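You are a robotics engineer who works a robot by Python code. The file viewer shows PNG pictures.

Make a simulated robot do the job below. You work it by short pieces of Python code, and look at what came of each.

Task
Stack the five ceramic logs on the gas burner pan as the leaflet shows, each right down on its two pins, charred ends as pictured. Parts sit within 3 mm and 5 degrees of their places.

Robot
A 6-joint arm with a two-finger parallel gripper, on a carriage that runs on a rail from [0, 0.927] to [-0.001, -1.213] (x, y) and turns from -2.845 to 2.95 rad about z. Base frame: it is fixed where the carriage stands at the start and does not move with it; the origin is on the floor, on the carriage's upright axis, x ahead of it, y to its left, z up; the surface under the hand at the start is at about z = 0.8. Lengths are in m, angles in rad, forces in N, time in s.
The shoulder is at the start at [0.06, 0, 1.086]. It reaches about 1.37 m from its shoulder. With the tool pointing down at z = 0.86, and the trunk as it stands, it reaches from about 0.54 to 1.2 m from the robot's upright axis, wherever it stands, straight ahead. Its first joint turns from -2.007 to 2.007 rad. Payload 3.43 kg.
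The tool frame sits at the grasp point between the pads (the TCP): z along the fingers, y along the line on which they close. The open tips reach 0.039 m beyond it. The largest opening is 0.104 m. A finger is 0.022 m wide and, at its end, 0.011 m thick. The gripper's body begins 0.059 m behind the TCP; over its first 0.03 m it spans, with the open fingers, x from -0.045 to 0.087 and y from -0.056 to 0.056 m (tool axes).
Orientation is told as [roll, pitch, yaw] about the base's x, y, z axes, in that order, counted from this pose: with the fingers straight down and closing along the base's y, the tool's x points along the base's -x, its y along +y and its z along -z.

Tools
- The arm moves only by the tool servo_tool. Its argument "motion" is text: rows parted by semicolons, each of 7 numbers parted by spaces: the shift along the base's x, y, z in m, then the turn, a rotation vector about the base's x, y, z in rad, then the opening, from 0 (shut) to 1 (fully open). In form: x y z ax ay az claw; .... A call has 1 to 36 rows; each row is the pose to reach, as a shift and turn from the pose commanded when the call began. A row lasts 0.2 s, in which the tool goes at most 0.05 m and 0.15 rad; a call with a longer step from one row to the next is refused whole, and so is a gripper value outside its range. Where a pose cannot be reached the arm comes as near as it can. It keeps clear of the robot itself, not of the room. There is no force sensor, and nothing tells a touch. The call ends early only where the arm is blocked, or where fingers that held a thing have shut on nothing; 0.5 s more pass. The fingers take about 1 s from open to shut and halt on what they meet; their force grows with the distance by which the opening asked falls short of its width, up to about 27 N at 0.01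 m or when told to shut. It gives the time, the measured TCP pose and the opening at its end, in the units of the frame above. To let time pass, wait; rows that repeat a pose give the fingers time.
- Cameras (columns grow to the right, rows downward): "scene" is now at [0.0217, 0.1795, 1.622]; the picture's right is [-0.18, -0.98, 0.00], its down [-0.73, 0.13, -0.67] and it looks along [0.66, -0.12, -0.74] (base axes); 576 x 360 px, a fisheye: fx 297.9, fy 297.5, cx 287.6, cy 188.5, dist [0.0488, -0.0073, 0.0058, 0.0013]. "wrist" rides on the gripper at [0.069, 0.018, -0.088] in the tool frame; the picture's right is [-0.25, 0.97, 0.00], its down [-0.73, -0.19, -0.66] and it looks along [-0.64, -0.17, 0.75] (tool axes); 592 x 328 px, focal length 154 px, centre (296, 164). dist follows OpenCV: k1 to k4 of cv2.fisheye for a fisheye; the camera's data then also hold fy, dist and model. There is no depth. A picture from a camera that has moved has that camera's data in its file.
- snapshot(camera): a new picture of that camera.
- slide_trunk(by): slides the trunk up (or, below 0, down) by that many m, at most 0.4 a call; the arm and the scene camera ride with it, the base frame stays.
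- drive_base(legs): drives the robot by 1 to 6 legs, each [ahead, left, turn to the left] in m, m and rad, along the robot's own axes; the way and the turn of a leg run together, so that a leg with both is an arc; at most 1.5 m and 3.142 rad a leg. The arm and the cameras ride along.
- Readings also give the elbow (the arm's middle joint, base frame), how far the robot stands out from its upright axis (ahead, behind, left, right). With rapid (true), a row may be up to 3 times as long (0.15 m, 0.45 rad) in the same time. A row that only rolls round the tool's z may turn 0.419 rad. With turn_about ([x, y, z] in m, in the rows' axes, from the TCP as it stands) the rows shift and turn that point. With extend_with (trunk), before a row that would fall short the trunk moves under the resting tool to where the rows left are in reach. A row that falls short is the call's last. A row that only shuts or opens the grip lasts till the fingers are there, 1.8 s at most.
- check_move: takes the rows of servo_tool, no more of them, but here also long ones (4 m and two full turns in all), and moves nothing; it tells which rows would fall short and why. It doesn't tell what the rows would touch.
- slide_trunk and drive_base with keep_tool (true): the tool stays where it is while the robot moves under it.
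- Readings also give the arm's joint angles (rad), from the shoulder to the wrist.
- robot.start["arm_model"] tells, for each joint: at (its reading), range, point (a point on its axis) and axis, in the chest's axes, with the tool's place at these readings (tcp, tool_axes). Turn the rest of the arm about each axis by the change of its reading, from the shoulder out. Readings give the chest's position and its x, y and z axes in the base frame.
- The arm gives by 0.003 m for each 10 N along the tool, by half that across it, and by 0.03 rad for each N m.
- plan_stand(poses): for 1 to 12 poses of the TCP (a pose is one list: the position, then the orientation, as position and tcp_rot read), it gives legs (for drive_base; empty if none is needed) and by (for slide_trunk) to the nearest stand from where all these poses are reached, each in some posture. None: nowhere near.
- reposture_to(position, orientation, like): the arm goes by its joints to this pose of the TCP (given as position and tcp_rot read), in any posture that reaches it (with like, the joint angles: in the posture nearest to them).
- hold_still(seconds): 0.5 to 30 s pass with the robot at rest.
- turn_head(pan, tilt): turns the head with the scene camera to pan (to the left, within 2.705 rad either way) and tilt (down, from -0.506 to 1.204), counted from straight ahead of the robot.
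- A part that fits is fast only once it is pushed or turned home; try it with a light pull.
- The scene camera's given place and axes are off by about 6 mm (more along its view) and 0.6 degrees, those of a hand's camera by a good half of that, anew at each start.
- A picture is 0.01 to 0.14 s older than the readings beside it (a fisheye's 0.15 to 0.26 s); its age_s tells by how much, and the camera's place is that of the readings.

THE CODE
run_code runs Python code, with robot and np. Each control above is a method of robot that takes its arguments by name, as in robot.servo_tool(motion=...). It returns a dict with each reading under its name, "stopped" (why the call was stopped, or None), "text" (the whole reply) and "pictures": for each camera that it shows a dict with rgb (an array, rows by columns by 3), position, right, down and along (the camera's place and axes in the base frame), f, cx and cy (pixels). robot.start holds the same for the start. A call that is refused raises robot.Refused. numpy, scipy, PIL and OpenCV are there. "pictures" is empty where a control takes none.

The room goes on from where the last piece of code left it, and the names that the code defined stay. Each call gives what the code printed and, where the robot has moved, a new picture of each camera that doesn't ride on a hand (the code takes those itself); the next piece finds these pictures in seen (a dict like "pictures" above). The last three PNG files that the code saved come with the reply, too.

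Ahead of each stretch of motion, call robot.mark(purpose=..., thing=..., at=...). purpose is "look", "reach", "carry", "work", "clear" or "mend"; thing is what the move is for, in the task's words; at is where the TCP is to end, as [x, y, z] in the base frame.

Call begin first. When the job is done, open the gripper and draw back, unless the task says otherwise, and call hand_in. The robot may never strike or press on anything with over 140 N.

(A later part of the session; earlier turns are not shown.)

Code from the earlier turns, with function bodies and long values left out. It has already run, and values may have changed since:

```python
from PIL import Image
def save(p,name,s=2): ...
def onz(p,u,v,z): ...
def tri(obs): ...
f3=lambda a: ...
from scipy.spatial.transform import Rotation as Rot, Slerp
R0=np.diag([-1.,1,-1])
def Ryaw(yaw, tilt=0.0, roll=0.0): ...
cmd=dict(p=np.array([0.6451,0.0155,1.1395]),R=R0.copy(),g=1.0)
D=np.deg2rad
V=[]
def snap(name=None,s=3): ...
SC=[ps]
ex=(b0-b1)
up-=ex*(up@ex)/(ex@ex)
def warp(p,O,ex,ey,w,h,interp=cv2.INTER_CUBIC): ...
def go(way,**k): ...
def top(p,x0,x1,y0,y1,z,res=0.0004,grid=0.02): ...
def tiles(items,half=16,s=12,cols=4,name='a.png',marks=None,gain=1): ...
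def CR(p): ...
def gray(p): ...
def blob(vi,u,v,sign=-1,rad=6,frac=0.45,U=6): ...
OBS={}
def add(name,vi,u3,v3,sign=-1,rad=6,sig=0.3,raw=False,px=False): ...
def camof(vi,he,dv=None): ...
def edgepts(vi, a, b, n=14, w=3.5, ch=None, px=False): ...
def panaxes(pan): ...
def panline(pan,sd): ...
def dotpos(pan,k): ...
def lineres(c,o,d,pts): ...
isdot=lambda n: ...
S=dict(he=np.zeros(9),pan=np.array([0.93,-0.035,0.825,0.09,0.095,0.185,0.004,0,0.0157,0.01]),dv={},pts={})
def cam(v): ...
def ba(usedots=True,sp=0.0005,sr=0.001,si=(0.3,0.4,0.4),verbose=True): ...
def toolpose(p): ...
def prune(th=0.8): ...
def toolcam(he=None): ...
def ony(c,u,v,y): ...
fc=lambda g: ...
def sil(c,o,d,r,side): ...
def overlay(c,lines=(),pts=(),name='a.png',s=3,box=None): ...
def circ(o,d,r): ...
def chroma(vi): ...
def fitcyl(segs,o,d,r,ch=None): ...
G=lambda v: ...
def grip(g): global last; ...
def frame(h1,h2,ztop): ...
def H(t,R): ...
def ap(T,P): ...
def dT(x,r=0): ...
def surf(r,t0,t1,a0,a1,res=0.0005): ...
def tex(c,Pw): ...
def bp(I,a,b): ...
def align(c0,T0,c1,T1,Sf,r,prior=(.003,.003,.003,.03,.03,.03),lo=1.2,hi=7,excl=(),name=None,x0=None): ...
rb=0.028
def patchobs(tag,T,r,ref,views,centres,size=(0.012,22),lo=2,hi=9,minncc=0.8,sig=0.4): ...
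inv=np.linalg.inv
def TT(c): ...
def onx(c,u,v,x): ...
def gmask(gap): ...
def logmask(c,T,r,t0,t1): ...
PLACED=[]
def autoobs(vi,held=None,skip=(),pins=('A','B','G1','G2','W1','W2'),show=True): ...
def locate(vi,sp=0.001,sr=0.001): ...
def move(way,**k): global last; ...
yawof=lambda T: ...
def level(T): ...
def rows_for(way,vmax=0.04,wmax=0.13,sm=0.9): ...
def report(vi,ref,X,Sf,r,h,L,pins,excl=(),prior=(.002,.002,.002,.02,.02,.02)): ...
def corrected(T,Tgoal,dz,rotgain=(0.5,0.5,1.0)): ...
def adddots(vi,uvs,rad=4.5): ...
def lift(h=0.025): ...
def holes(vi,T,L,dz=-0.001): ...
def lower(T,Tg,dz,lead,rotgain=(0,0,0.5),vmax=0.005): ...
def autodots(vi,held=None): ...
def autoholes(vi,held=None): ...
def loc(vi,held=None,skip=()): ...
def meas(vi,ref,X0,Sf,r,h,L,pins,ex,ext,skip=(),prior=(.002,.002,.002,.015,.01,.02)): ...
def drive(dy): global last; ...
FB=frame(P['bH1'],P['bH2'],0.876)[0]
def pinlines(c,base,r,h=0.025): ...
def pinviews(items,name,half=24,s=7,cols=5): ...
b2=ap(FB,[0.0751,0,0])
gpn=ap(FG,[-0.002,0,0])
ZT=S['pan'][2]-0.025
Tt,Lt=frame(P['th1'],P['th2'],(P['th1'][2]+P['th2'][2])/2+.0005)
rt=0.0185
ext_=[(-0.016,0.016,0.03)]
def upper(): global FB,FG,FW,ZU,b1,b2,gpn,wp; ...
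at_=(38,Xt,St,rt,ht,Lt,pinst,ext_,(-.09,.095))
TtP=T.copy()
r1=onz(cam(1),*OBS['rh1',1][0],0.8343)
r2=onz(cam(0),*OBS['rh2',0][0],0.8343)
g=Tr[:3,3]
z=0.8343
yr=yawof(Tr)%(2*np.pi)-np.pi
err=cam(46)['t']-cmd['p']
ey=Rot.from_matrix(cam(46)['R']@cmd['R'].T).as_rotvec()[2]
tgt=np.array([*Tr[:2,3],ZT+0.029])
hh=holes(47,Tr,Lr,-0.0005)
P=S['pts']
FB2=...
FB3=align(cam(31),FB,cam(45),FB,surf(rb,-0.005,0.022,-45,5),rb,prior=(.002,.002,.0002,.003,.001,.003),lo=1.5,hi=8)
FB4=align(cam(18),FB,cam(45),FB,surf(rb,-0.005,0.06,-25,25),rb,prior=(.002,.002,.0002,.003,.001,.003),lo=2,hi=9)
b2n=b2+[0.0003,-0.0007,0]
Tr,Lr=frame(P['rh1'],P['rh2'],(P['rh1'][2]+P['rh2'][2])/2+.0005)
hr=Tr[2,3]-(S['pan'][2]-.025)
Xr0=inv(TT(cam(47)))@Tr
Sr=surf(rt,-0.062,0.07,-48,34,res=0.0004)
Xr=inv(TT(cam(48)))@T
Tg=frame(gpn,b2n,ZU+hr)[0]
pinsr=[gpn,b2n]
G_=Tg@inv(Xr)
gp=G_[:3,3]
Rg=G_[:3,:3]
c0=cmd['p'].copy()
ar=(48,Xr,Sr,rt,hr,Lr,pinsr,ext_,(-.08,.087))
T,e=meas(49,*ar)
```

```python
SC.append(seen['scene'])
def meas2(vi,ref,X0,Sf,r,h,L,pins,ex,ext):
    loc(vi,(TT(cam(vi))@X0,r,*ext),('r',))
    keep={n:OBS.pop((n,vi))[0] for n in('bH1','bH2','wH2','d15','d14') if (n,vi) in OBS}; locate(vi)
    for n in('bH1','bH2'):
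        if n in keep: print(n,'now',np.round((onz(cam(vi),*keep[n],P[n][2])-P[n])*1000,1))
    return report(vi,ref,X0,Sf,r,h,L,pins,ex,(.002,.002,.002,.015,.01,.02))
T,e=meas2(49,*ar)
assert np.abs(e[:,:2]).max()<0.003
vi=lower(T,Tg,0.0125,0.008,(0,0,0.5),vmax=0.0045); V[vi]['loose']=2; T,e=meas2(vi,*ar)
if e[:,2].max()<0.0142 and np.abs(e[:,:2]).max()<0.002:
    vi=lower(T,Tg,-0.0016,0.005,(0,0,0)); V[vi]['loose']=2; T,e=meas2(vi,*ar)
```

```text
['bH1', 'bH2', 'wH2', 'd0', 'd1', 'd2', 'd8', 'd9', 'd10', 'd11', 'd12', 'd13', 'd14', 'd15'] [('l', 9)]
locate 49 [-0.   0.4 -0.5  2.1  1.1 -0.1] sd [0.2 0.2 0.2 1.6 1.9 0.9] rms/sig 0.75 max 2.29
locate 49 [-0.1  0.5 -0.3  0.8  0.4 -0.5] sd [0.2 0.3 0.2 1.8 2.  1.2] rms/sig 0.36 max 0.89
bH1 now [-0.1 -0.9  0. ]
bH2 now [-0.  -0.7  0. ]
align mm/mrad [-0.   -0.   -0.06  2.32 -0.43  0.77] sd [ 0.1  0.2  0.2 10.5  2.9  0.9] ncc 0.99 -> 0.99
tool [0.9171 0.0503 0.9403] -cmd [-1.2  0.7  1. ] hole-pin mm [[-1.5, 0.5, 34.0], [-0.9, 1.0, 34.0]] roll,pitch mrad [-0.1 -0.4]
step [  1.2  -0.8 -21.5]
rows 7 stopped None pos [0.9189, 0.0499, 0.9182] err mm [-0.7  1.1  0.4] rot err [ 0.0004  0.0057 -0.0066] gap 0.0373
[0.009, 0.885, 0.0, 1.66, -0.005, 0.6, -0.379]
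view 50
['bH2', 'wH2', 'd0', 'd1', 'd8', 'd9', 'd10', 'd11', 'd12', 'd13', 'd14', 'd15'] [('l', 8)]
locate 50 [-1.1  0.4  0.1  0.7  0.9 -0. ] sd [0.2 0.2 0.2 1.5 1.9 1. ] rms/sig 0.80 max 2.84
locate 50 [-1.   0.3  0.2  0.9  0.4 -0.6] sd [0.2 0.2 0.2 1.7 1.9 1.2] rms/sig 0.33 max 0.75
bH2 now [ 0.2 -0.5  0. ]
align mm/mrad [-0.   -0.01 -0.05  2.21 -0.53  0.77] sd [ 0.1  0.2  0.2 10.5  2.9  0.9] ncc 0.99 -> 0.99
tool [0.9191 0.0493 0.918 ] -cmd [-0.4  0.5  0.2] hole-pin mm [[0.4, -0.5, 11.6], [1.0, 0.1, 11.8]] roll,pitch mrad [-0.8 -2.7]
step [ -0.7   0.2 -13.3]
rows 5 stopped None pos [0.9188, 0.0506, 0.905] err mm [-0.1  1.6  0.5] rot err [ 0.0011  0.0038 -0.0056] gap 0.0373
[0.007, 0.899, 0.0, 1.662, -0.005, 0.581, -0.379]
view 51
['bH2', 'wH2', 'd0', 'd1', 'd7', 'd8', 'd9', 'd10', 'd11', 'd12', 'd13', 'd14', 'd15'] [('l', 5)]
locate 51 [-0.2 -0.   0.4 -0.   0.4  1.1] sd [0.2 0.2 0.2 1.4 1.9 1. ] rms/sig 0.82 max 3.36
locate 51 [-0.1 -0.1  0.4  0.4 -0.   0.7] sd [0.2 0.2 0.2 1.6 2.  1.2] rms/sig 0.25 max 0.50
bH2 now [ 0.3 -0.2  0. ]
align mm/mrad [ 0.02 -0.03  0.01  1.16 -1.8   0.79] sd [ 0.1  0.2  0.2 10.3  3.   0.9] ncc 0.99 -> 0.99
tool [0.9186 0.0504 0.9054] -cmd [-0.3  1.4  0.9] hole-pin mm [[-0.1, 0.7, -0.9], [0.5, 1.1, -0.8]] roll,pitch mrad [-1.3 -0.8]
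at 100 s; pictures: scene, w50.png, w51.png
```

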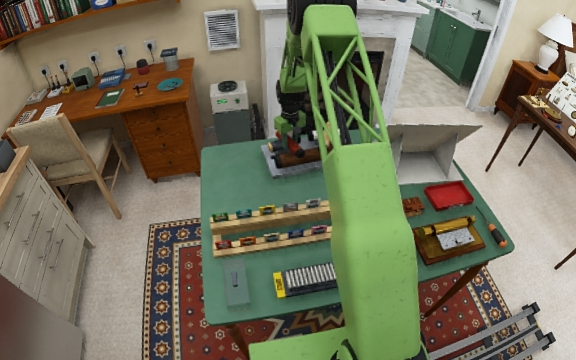

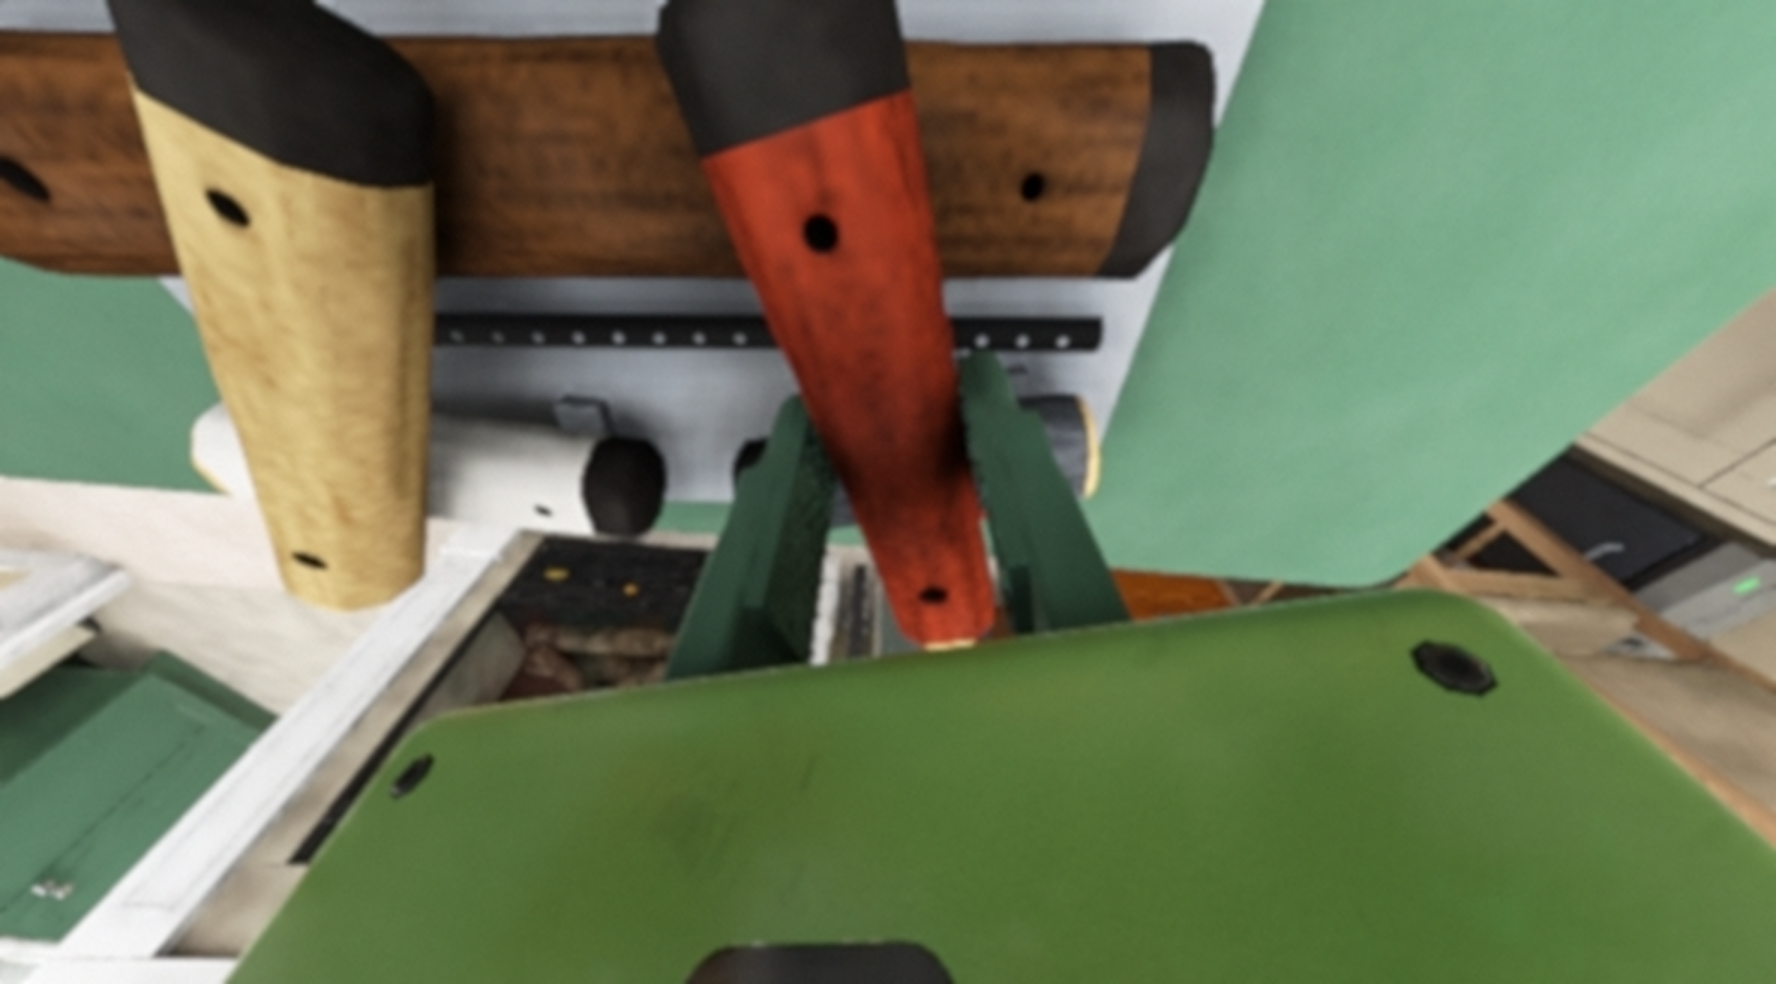

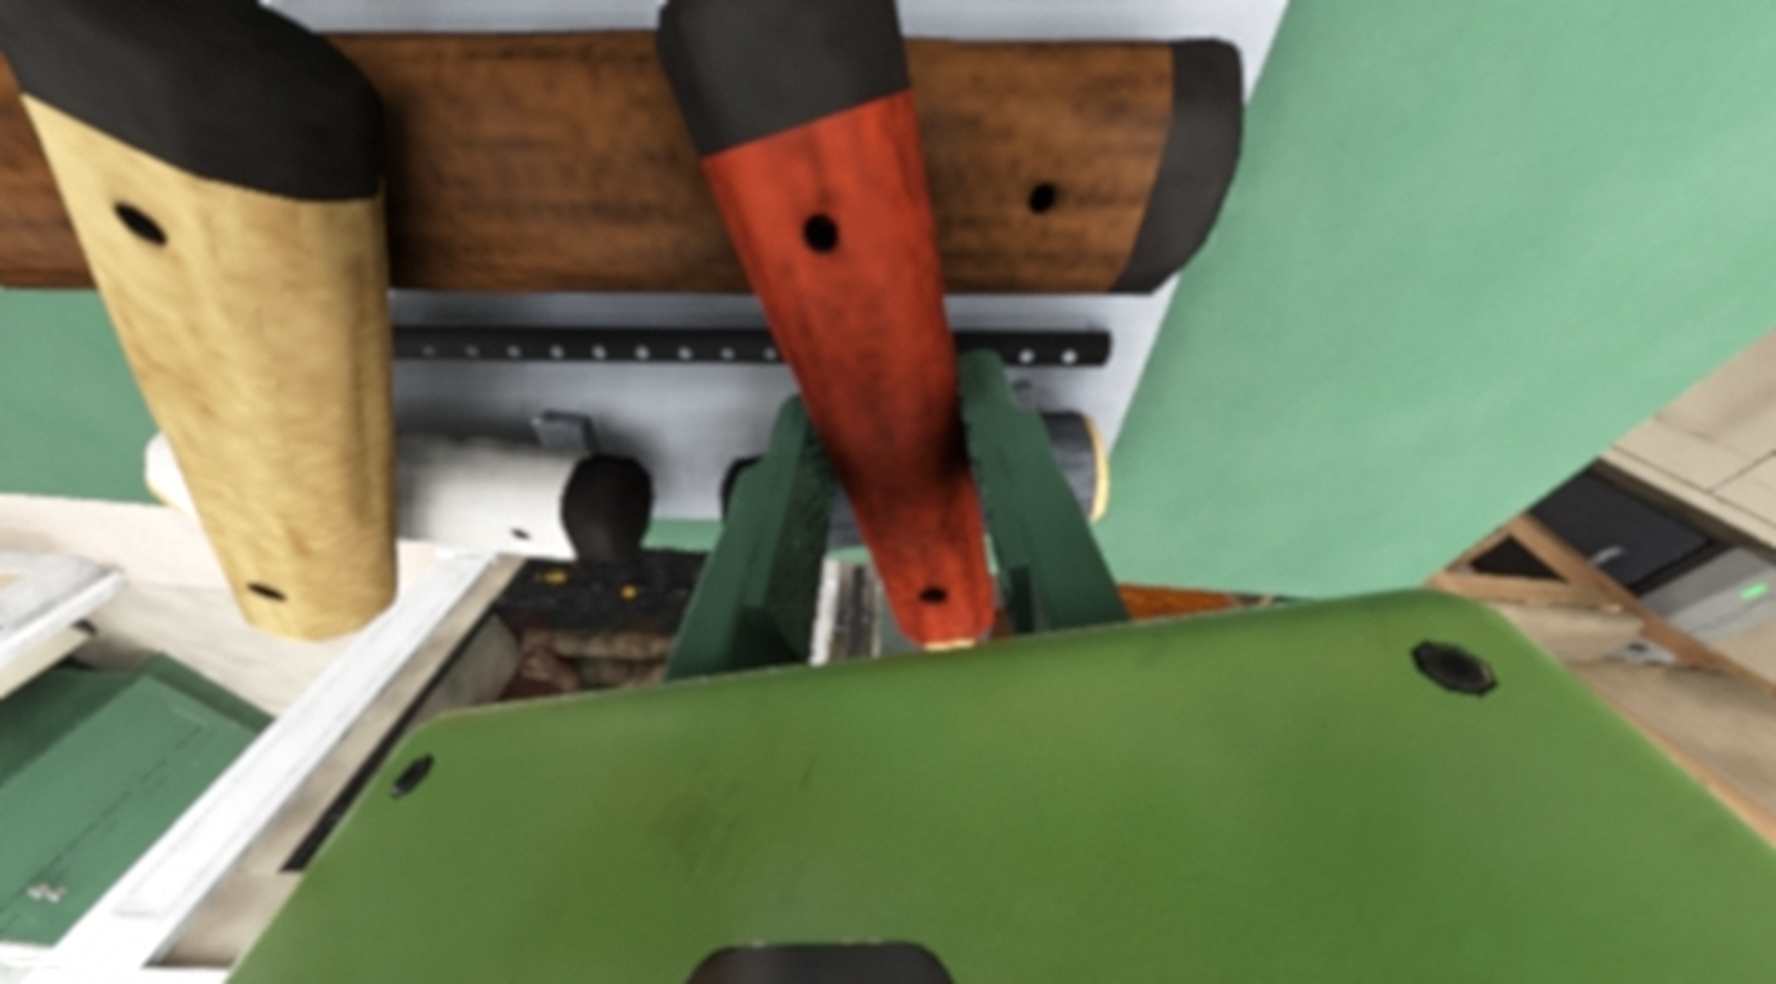

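```python
SC.append(seen['scene'])
robot.mark(purpose='clear',thing='red ceramic log',at=[0.905,0.0,1.07])
grip(0.47); snap(); V[52]['loose']=2
T,e=meas2(52,*ar); TrP=T.copy(); hh=holes(52,T,Lr,-0.0005); OBS['rH1',52]=(hh[0],0.3); OBS['rH2',52]=(hh[1],0.3); PLACED.append((TrP,rt,-.08,.087))
assert np.abs(e).max()<0.003
c0=cmd['p'].copy()
go([(c0+[0,0,0.055],cmd['R'],0.47),([0.905,0.0,1.07],Ryaw(D(21)),1.0)],vmax=0.035); snap();
```

```text
stopped None pos [0.9189, 0.0505, 0.905] [-0.001, 0.0, 0.367] gap 0.0492 [0.007, 0.899, 0.0, 1.663, -0.003, 0.579, -0.386]
view 52
['bH2', 'wH2', 'd7', 'd8', 'd9', 'd10', 'd11', 'd12', 'd13', 'd14', 'd15'] [('l', 6)]
locate 52 [-0.8  0.5  0.6  1.   0.9  1.1] sd [0.2 0.2 0.2 1.4 1.9 1.2] rms/sig 0.85 max 3.89
locate 52 [-0.6  0.5  0.6  0.6  0.3 -0.7] sd [0.3 0.2 0.2 1.7 2.  1.7] rms/sig 0.22 max 0.50
bH2 now [ 0.4 -0.   0. ]
align mm/mrad [ 0.02 -0.17 -0.15  2.37 -2.37 -0.78] sd [ 0.1  0.2  0.2 10.5  3.   0.9] ncc 0.98 -> 0.99
tool [0.9187 0.0505 0.9055] -cmd [-0.1  1.5  1. ] hole-pin mm [[-0.1, 1.1, -1.0], [0.7, 1.1, -0.9]] roll,pitch mrad [ 0.6 -0.7]
  hole -1 [310.8 197.6] [-0.    0.09] True log-frame mm [-0.1  0.   0. ]
  hole 1 [273.6  77.2] [ 0.01 -0.07] True log-frame mm [ 0. -0. -0.]
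rows 8 stopped None pos [0.9067, 0.0004, 1.0692] err mm [ 1.7  0.4 -0.8] rot err [ 0.0013 -0.0006  0.0005] gap 0.1036
[0.066, 0.719, 0.0, 1.632, 0.002, 0.791, -0.449]
view 53
at 102 s; pictures: scene, w52.png, w53.png
```

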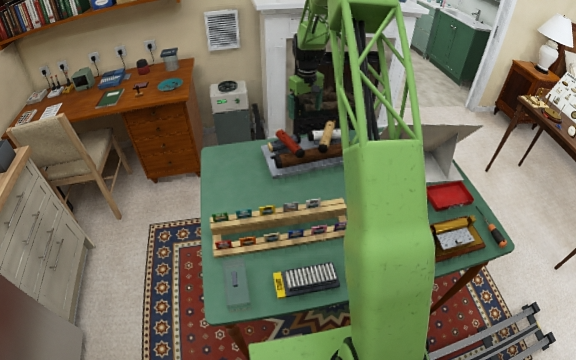

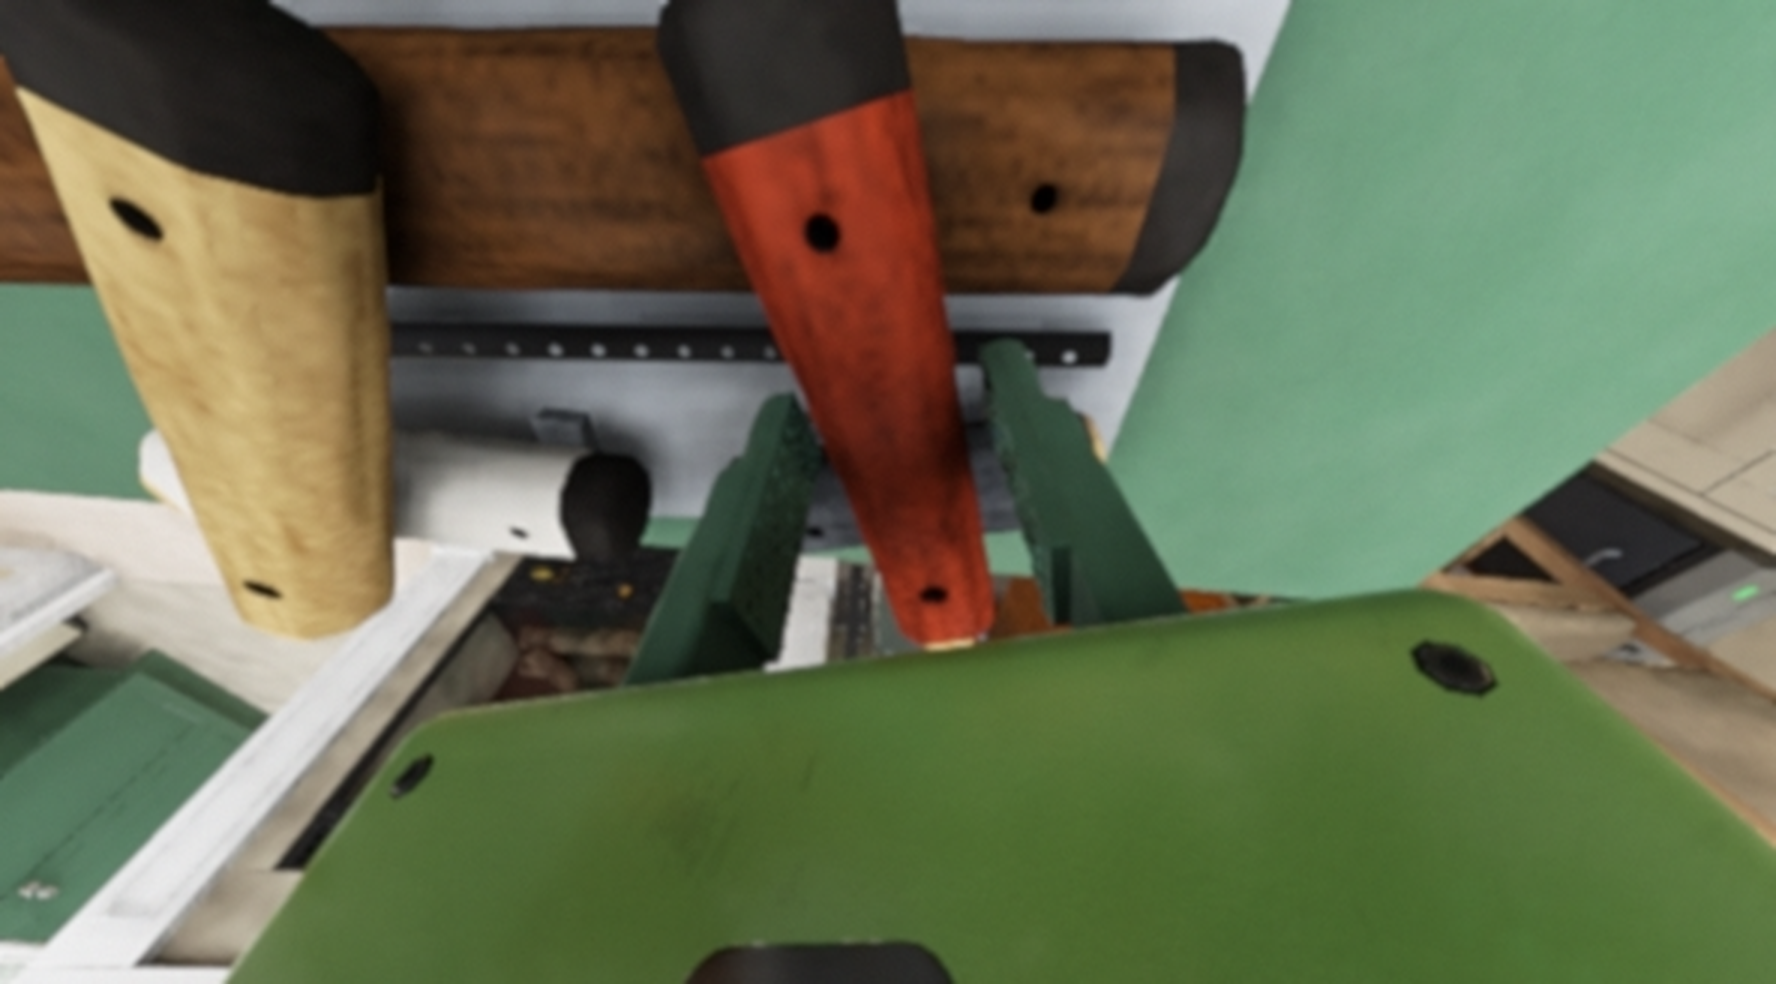

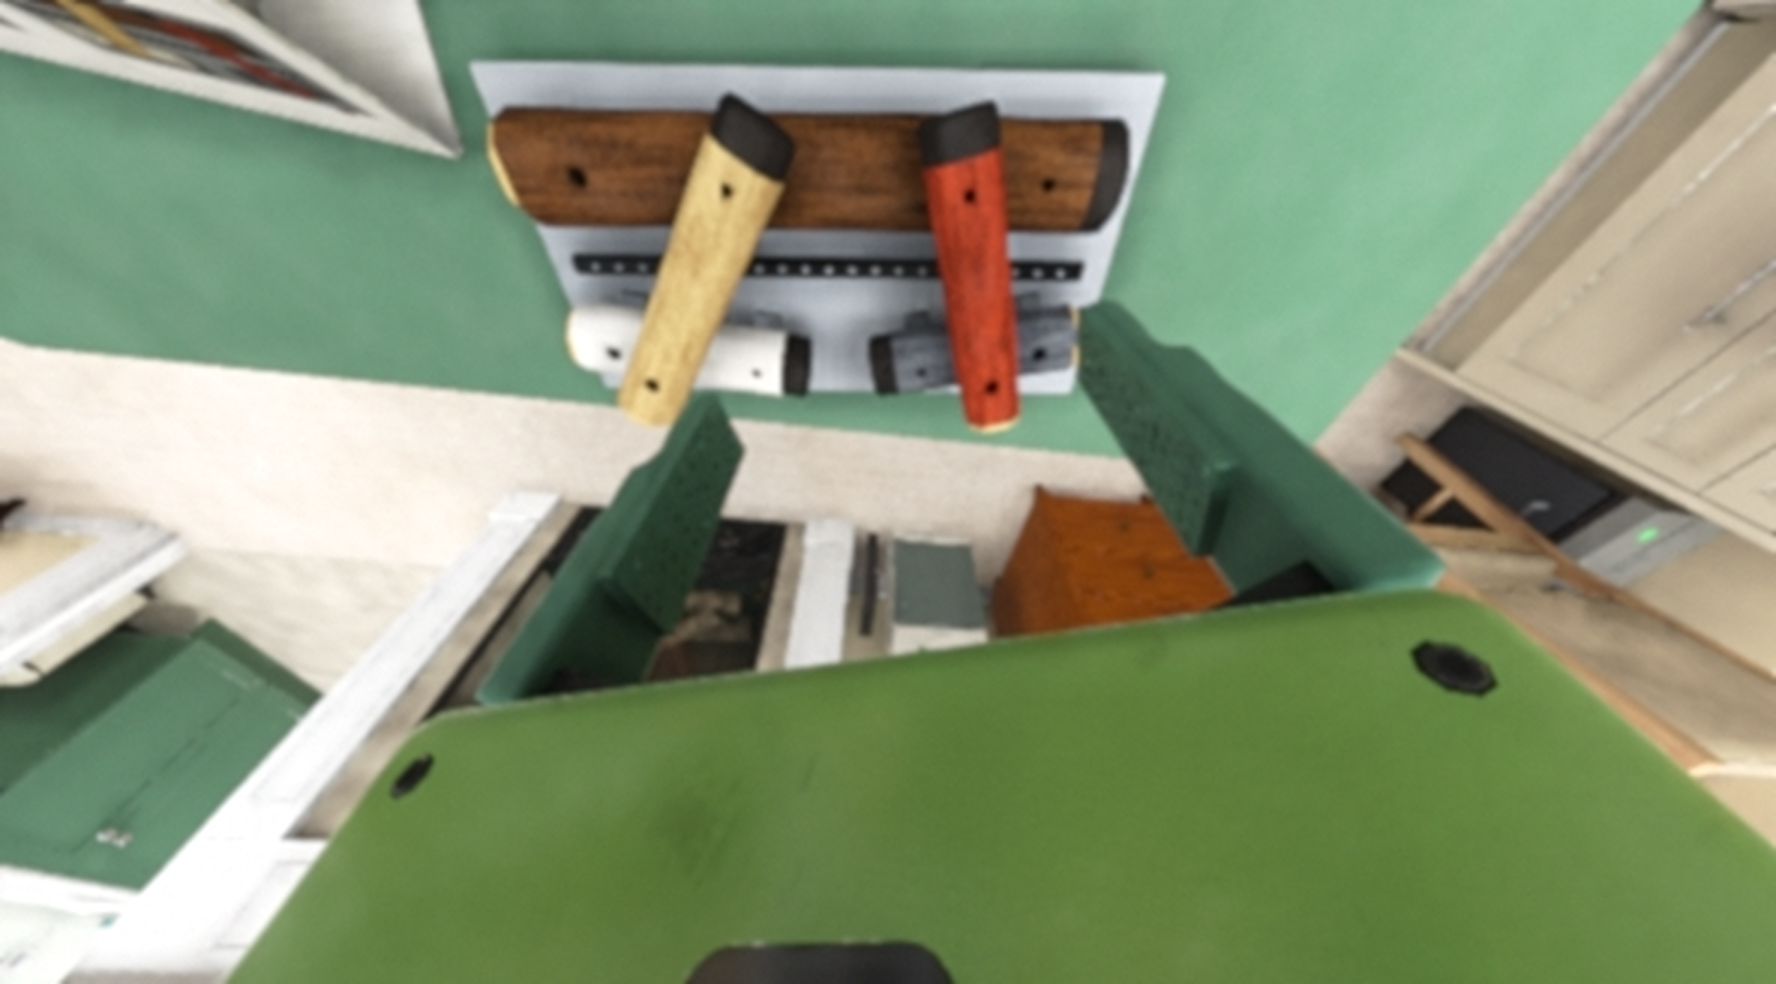

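```python
loc(53)
for k in [k for k in OBS if k[1]==53 and not isdot(k[0])]: del OBS[k]
locate(53); c=cam(53); P=S['pts']; zl=ZU-0.0005; zu=zl+0.0322
NB=frame(P['B'],P['A'],zl)[0]; NG=frame(P['G1'],P['G2'],zl)[0]; NW=frame(P['W2'],P['W1'],zl)[0]
for n,u,v,z,nom in [('bH1',577,177,zl,P['B']),('bH2',1049,185,zl,P['A']),('gH1',1039,354,zl,P['G1']),('gH2',922,372,zl,P['G2']),('wH1',614,353,zl,P['W2']),('wH2',756,372,zl,P['W1']),
  ('tH1',652,385,zu,ap(NW,[-.009,0,0])),('tH2',727,190,zu,ap(NB,[-.0358,0,0])),('rH1',992,387,zu,ap(NG,[-.002,0,0])),('rH2',970,195,zu,ap(NB,[.0751,0,0]))]:
    b,ok,_=blob(53,f3(u),f3(v),rad=5.5 if n=='bH1' else 4.5); s=''
    if n[0]=='r': s='z %.4f'%tri([(c,*b),(cam(52),*OBS[n,52][0])])[0][2]
    if n[0]=='t': s='z %.4f'%tri([(c,*b),(cam(44),*OBS[n,44][0])])[0][2]
    print(n,ok,np.round((onz(c,*b,z)-nom)[:2]*1000,1),s,'expected z %.4f'%z)
print('leaflet corner',onz(c,f3(460),f3(158),0.805))
a=Image.fromarray(V[53]['rgb']).crop((145,10,400,150)).resize((1020,560),Image.BICUBIC)
lb1=onz(V[3],f3(1083),f3(545),0.802)
b=Image.fromarray(warp(V[3],lb1+up*1.03-ex*.02,ex/1400,-up/1100,1460,1170)).crop((950,770,1410,1050)).resize((920,560))
im=Image.new('RGB',(1940,560)); im.paste(a,(0,0)); im.paste(b,(1020,0)); im.save('a.png')
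save(seen['scene'],'b.png',3)
```

```text
['bH1', 'bH2', 'gH1', 'gH2', 'wH2'] [('n', 10), ('f', 5), ('l', 5), ('r', 3)]
locate 53 [-0.5  0.7  0.3  0.2 -0.   0.8] sd [0.3 0.3 0.4 0.9 1.  0.9] rms/sig 0.47 max 1.19
locate 53 [-0.3  0.7  0.5  0.2  0.1  0.7] sd [0.3 0.4 0.5 1.  1.  0.9] rms/sig 0.36 max 1.00
bH1 True [-0.8 -0.5]  expected z 0.8760
bH2 True [-0.2 -0.3]  expected z 0.8760
gH1 True [ 0.7 -0.8]  expected z 0.8760
gH2 True [ 0.3 -0. ]  expected z 0.8760
wH1 True [0.4 0.5]  expected z 0.8760
wH2 True [0.3 0.6]  expected z 0.8760
tH1 True [0.3 0.2] z 0.9080 expected z 0.9082
tH2 True [ 0.  -0.3] z 0.9088 expected z 0.9082
rH1 True [0.7 0.2] z 0.9076 expected z 0.9082
rH2 True [0.6 0.4] z 0.9084 expected z 0.9082
leaflet corner [ 0.903  -0.2708  0.805 ]
at 102 s; pictures: a.png, b.png
```

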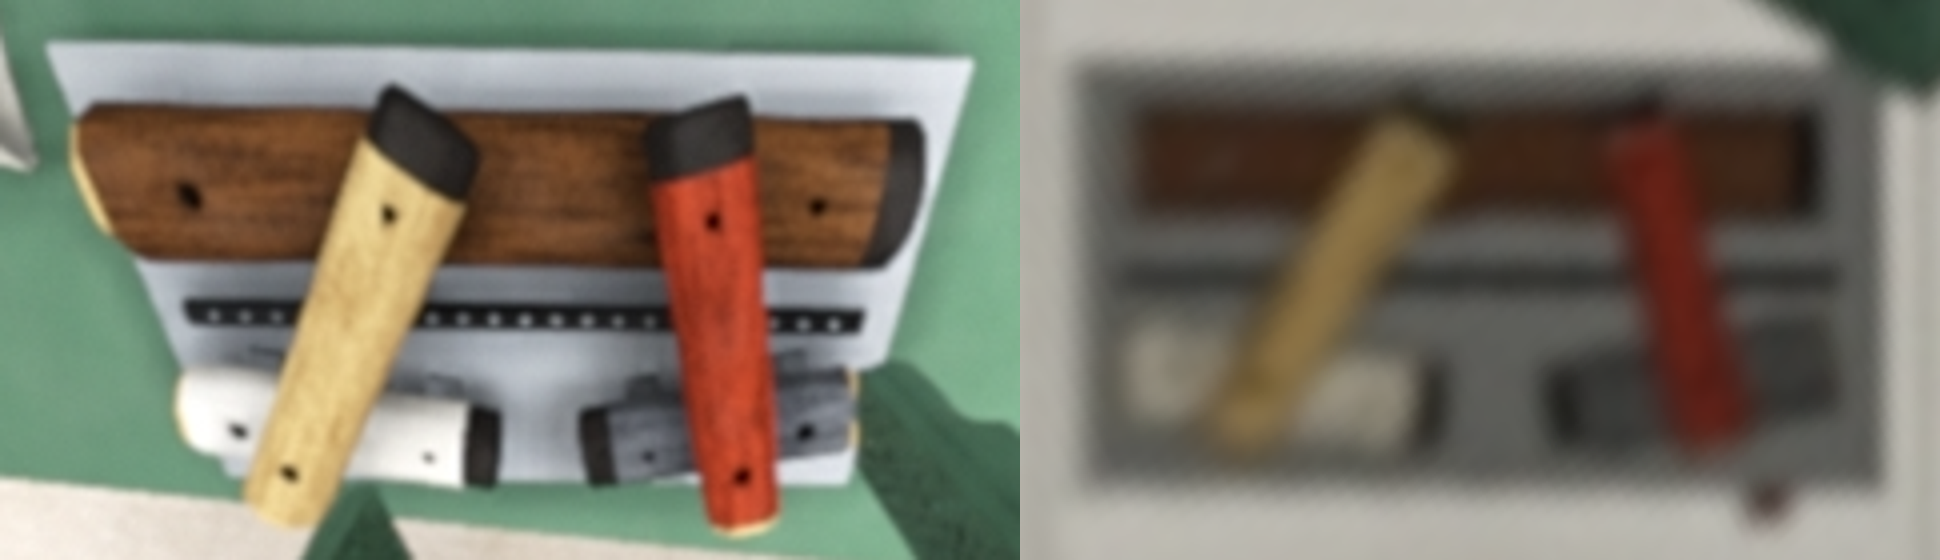

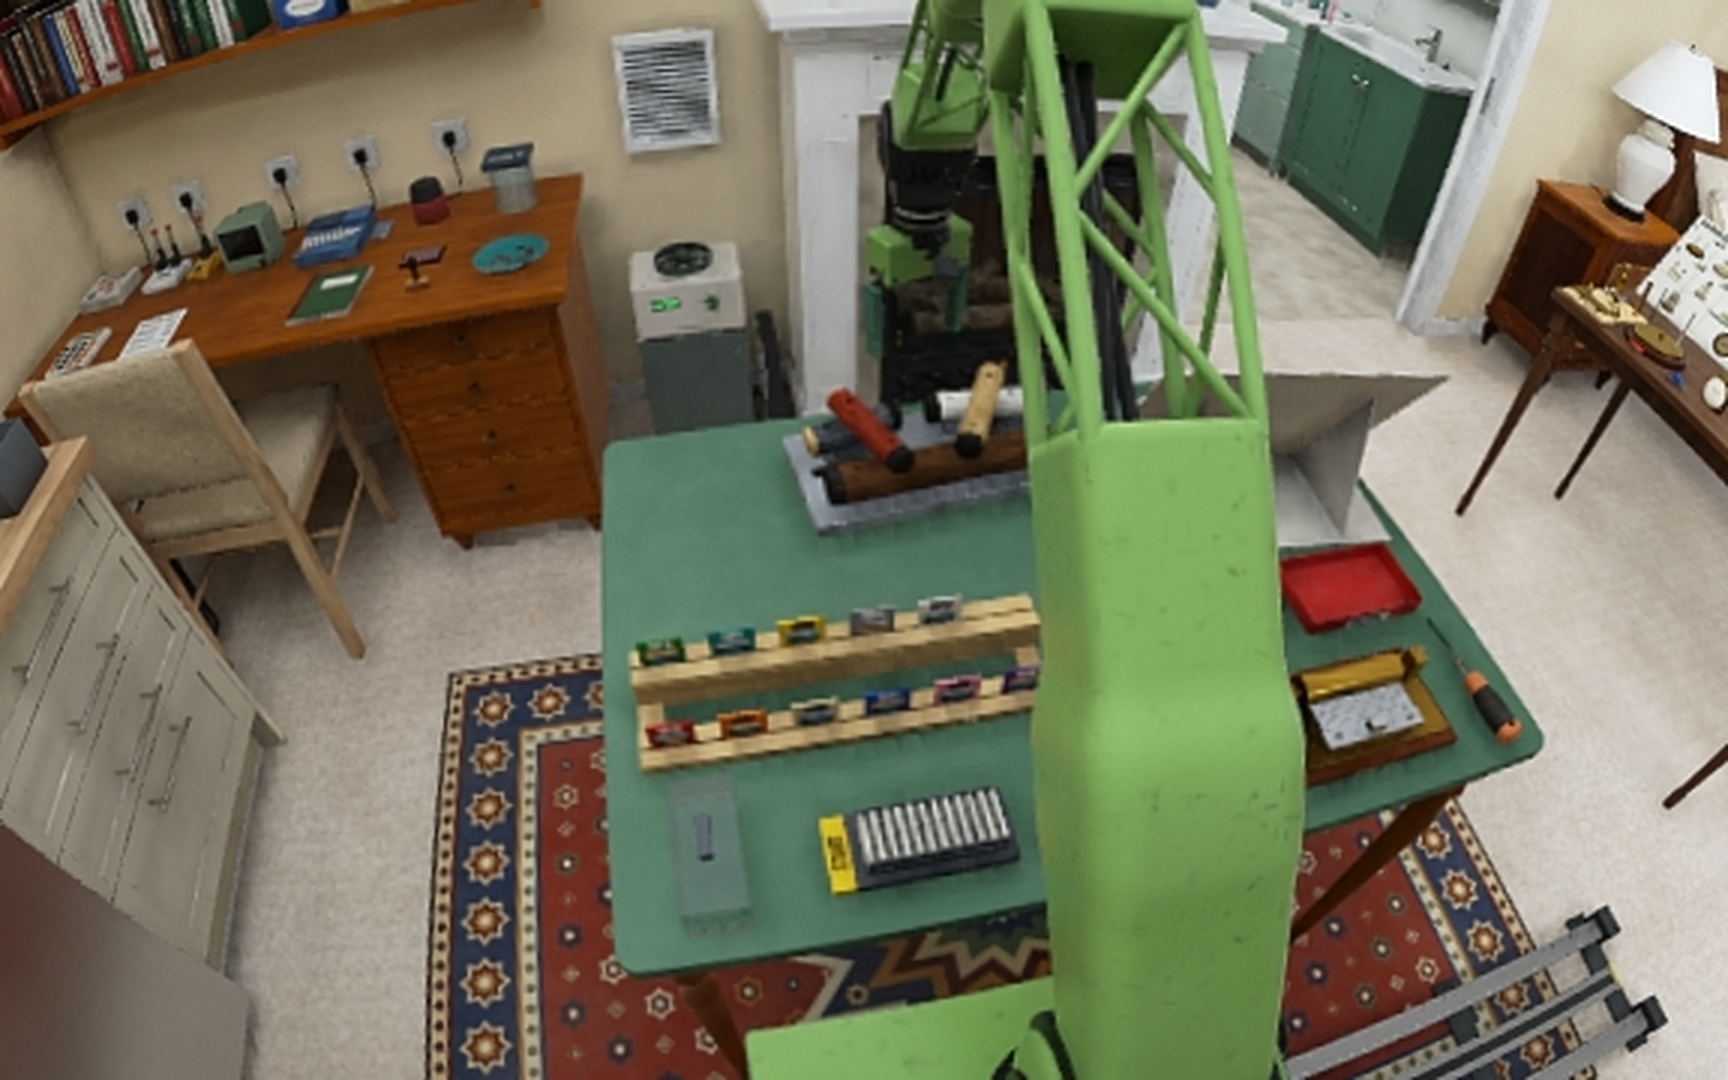

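Request:
hand_in()

```text
Handed in.
```

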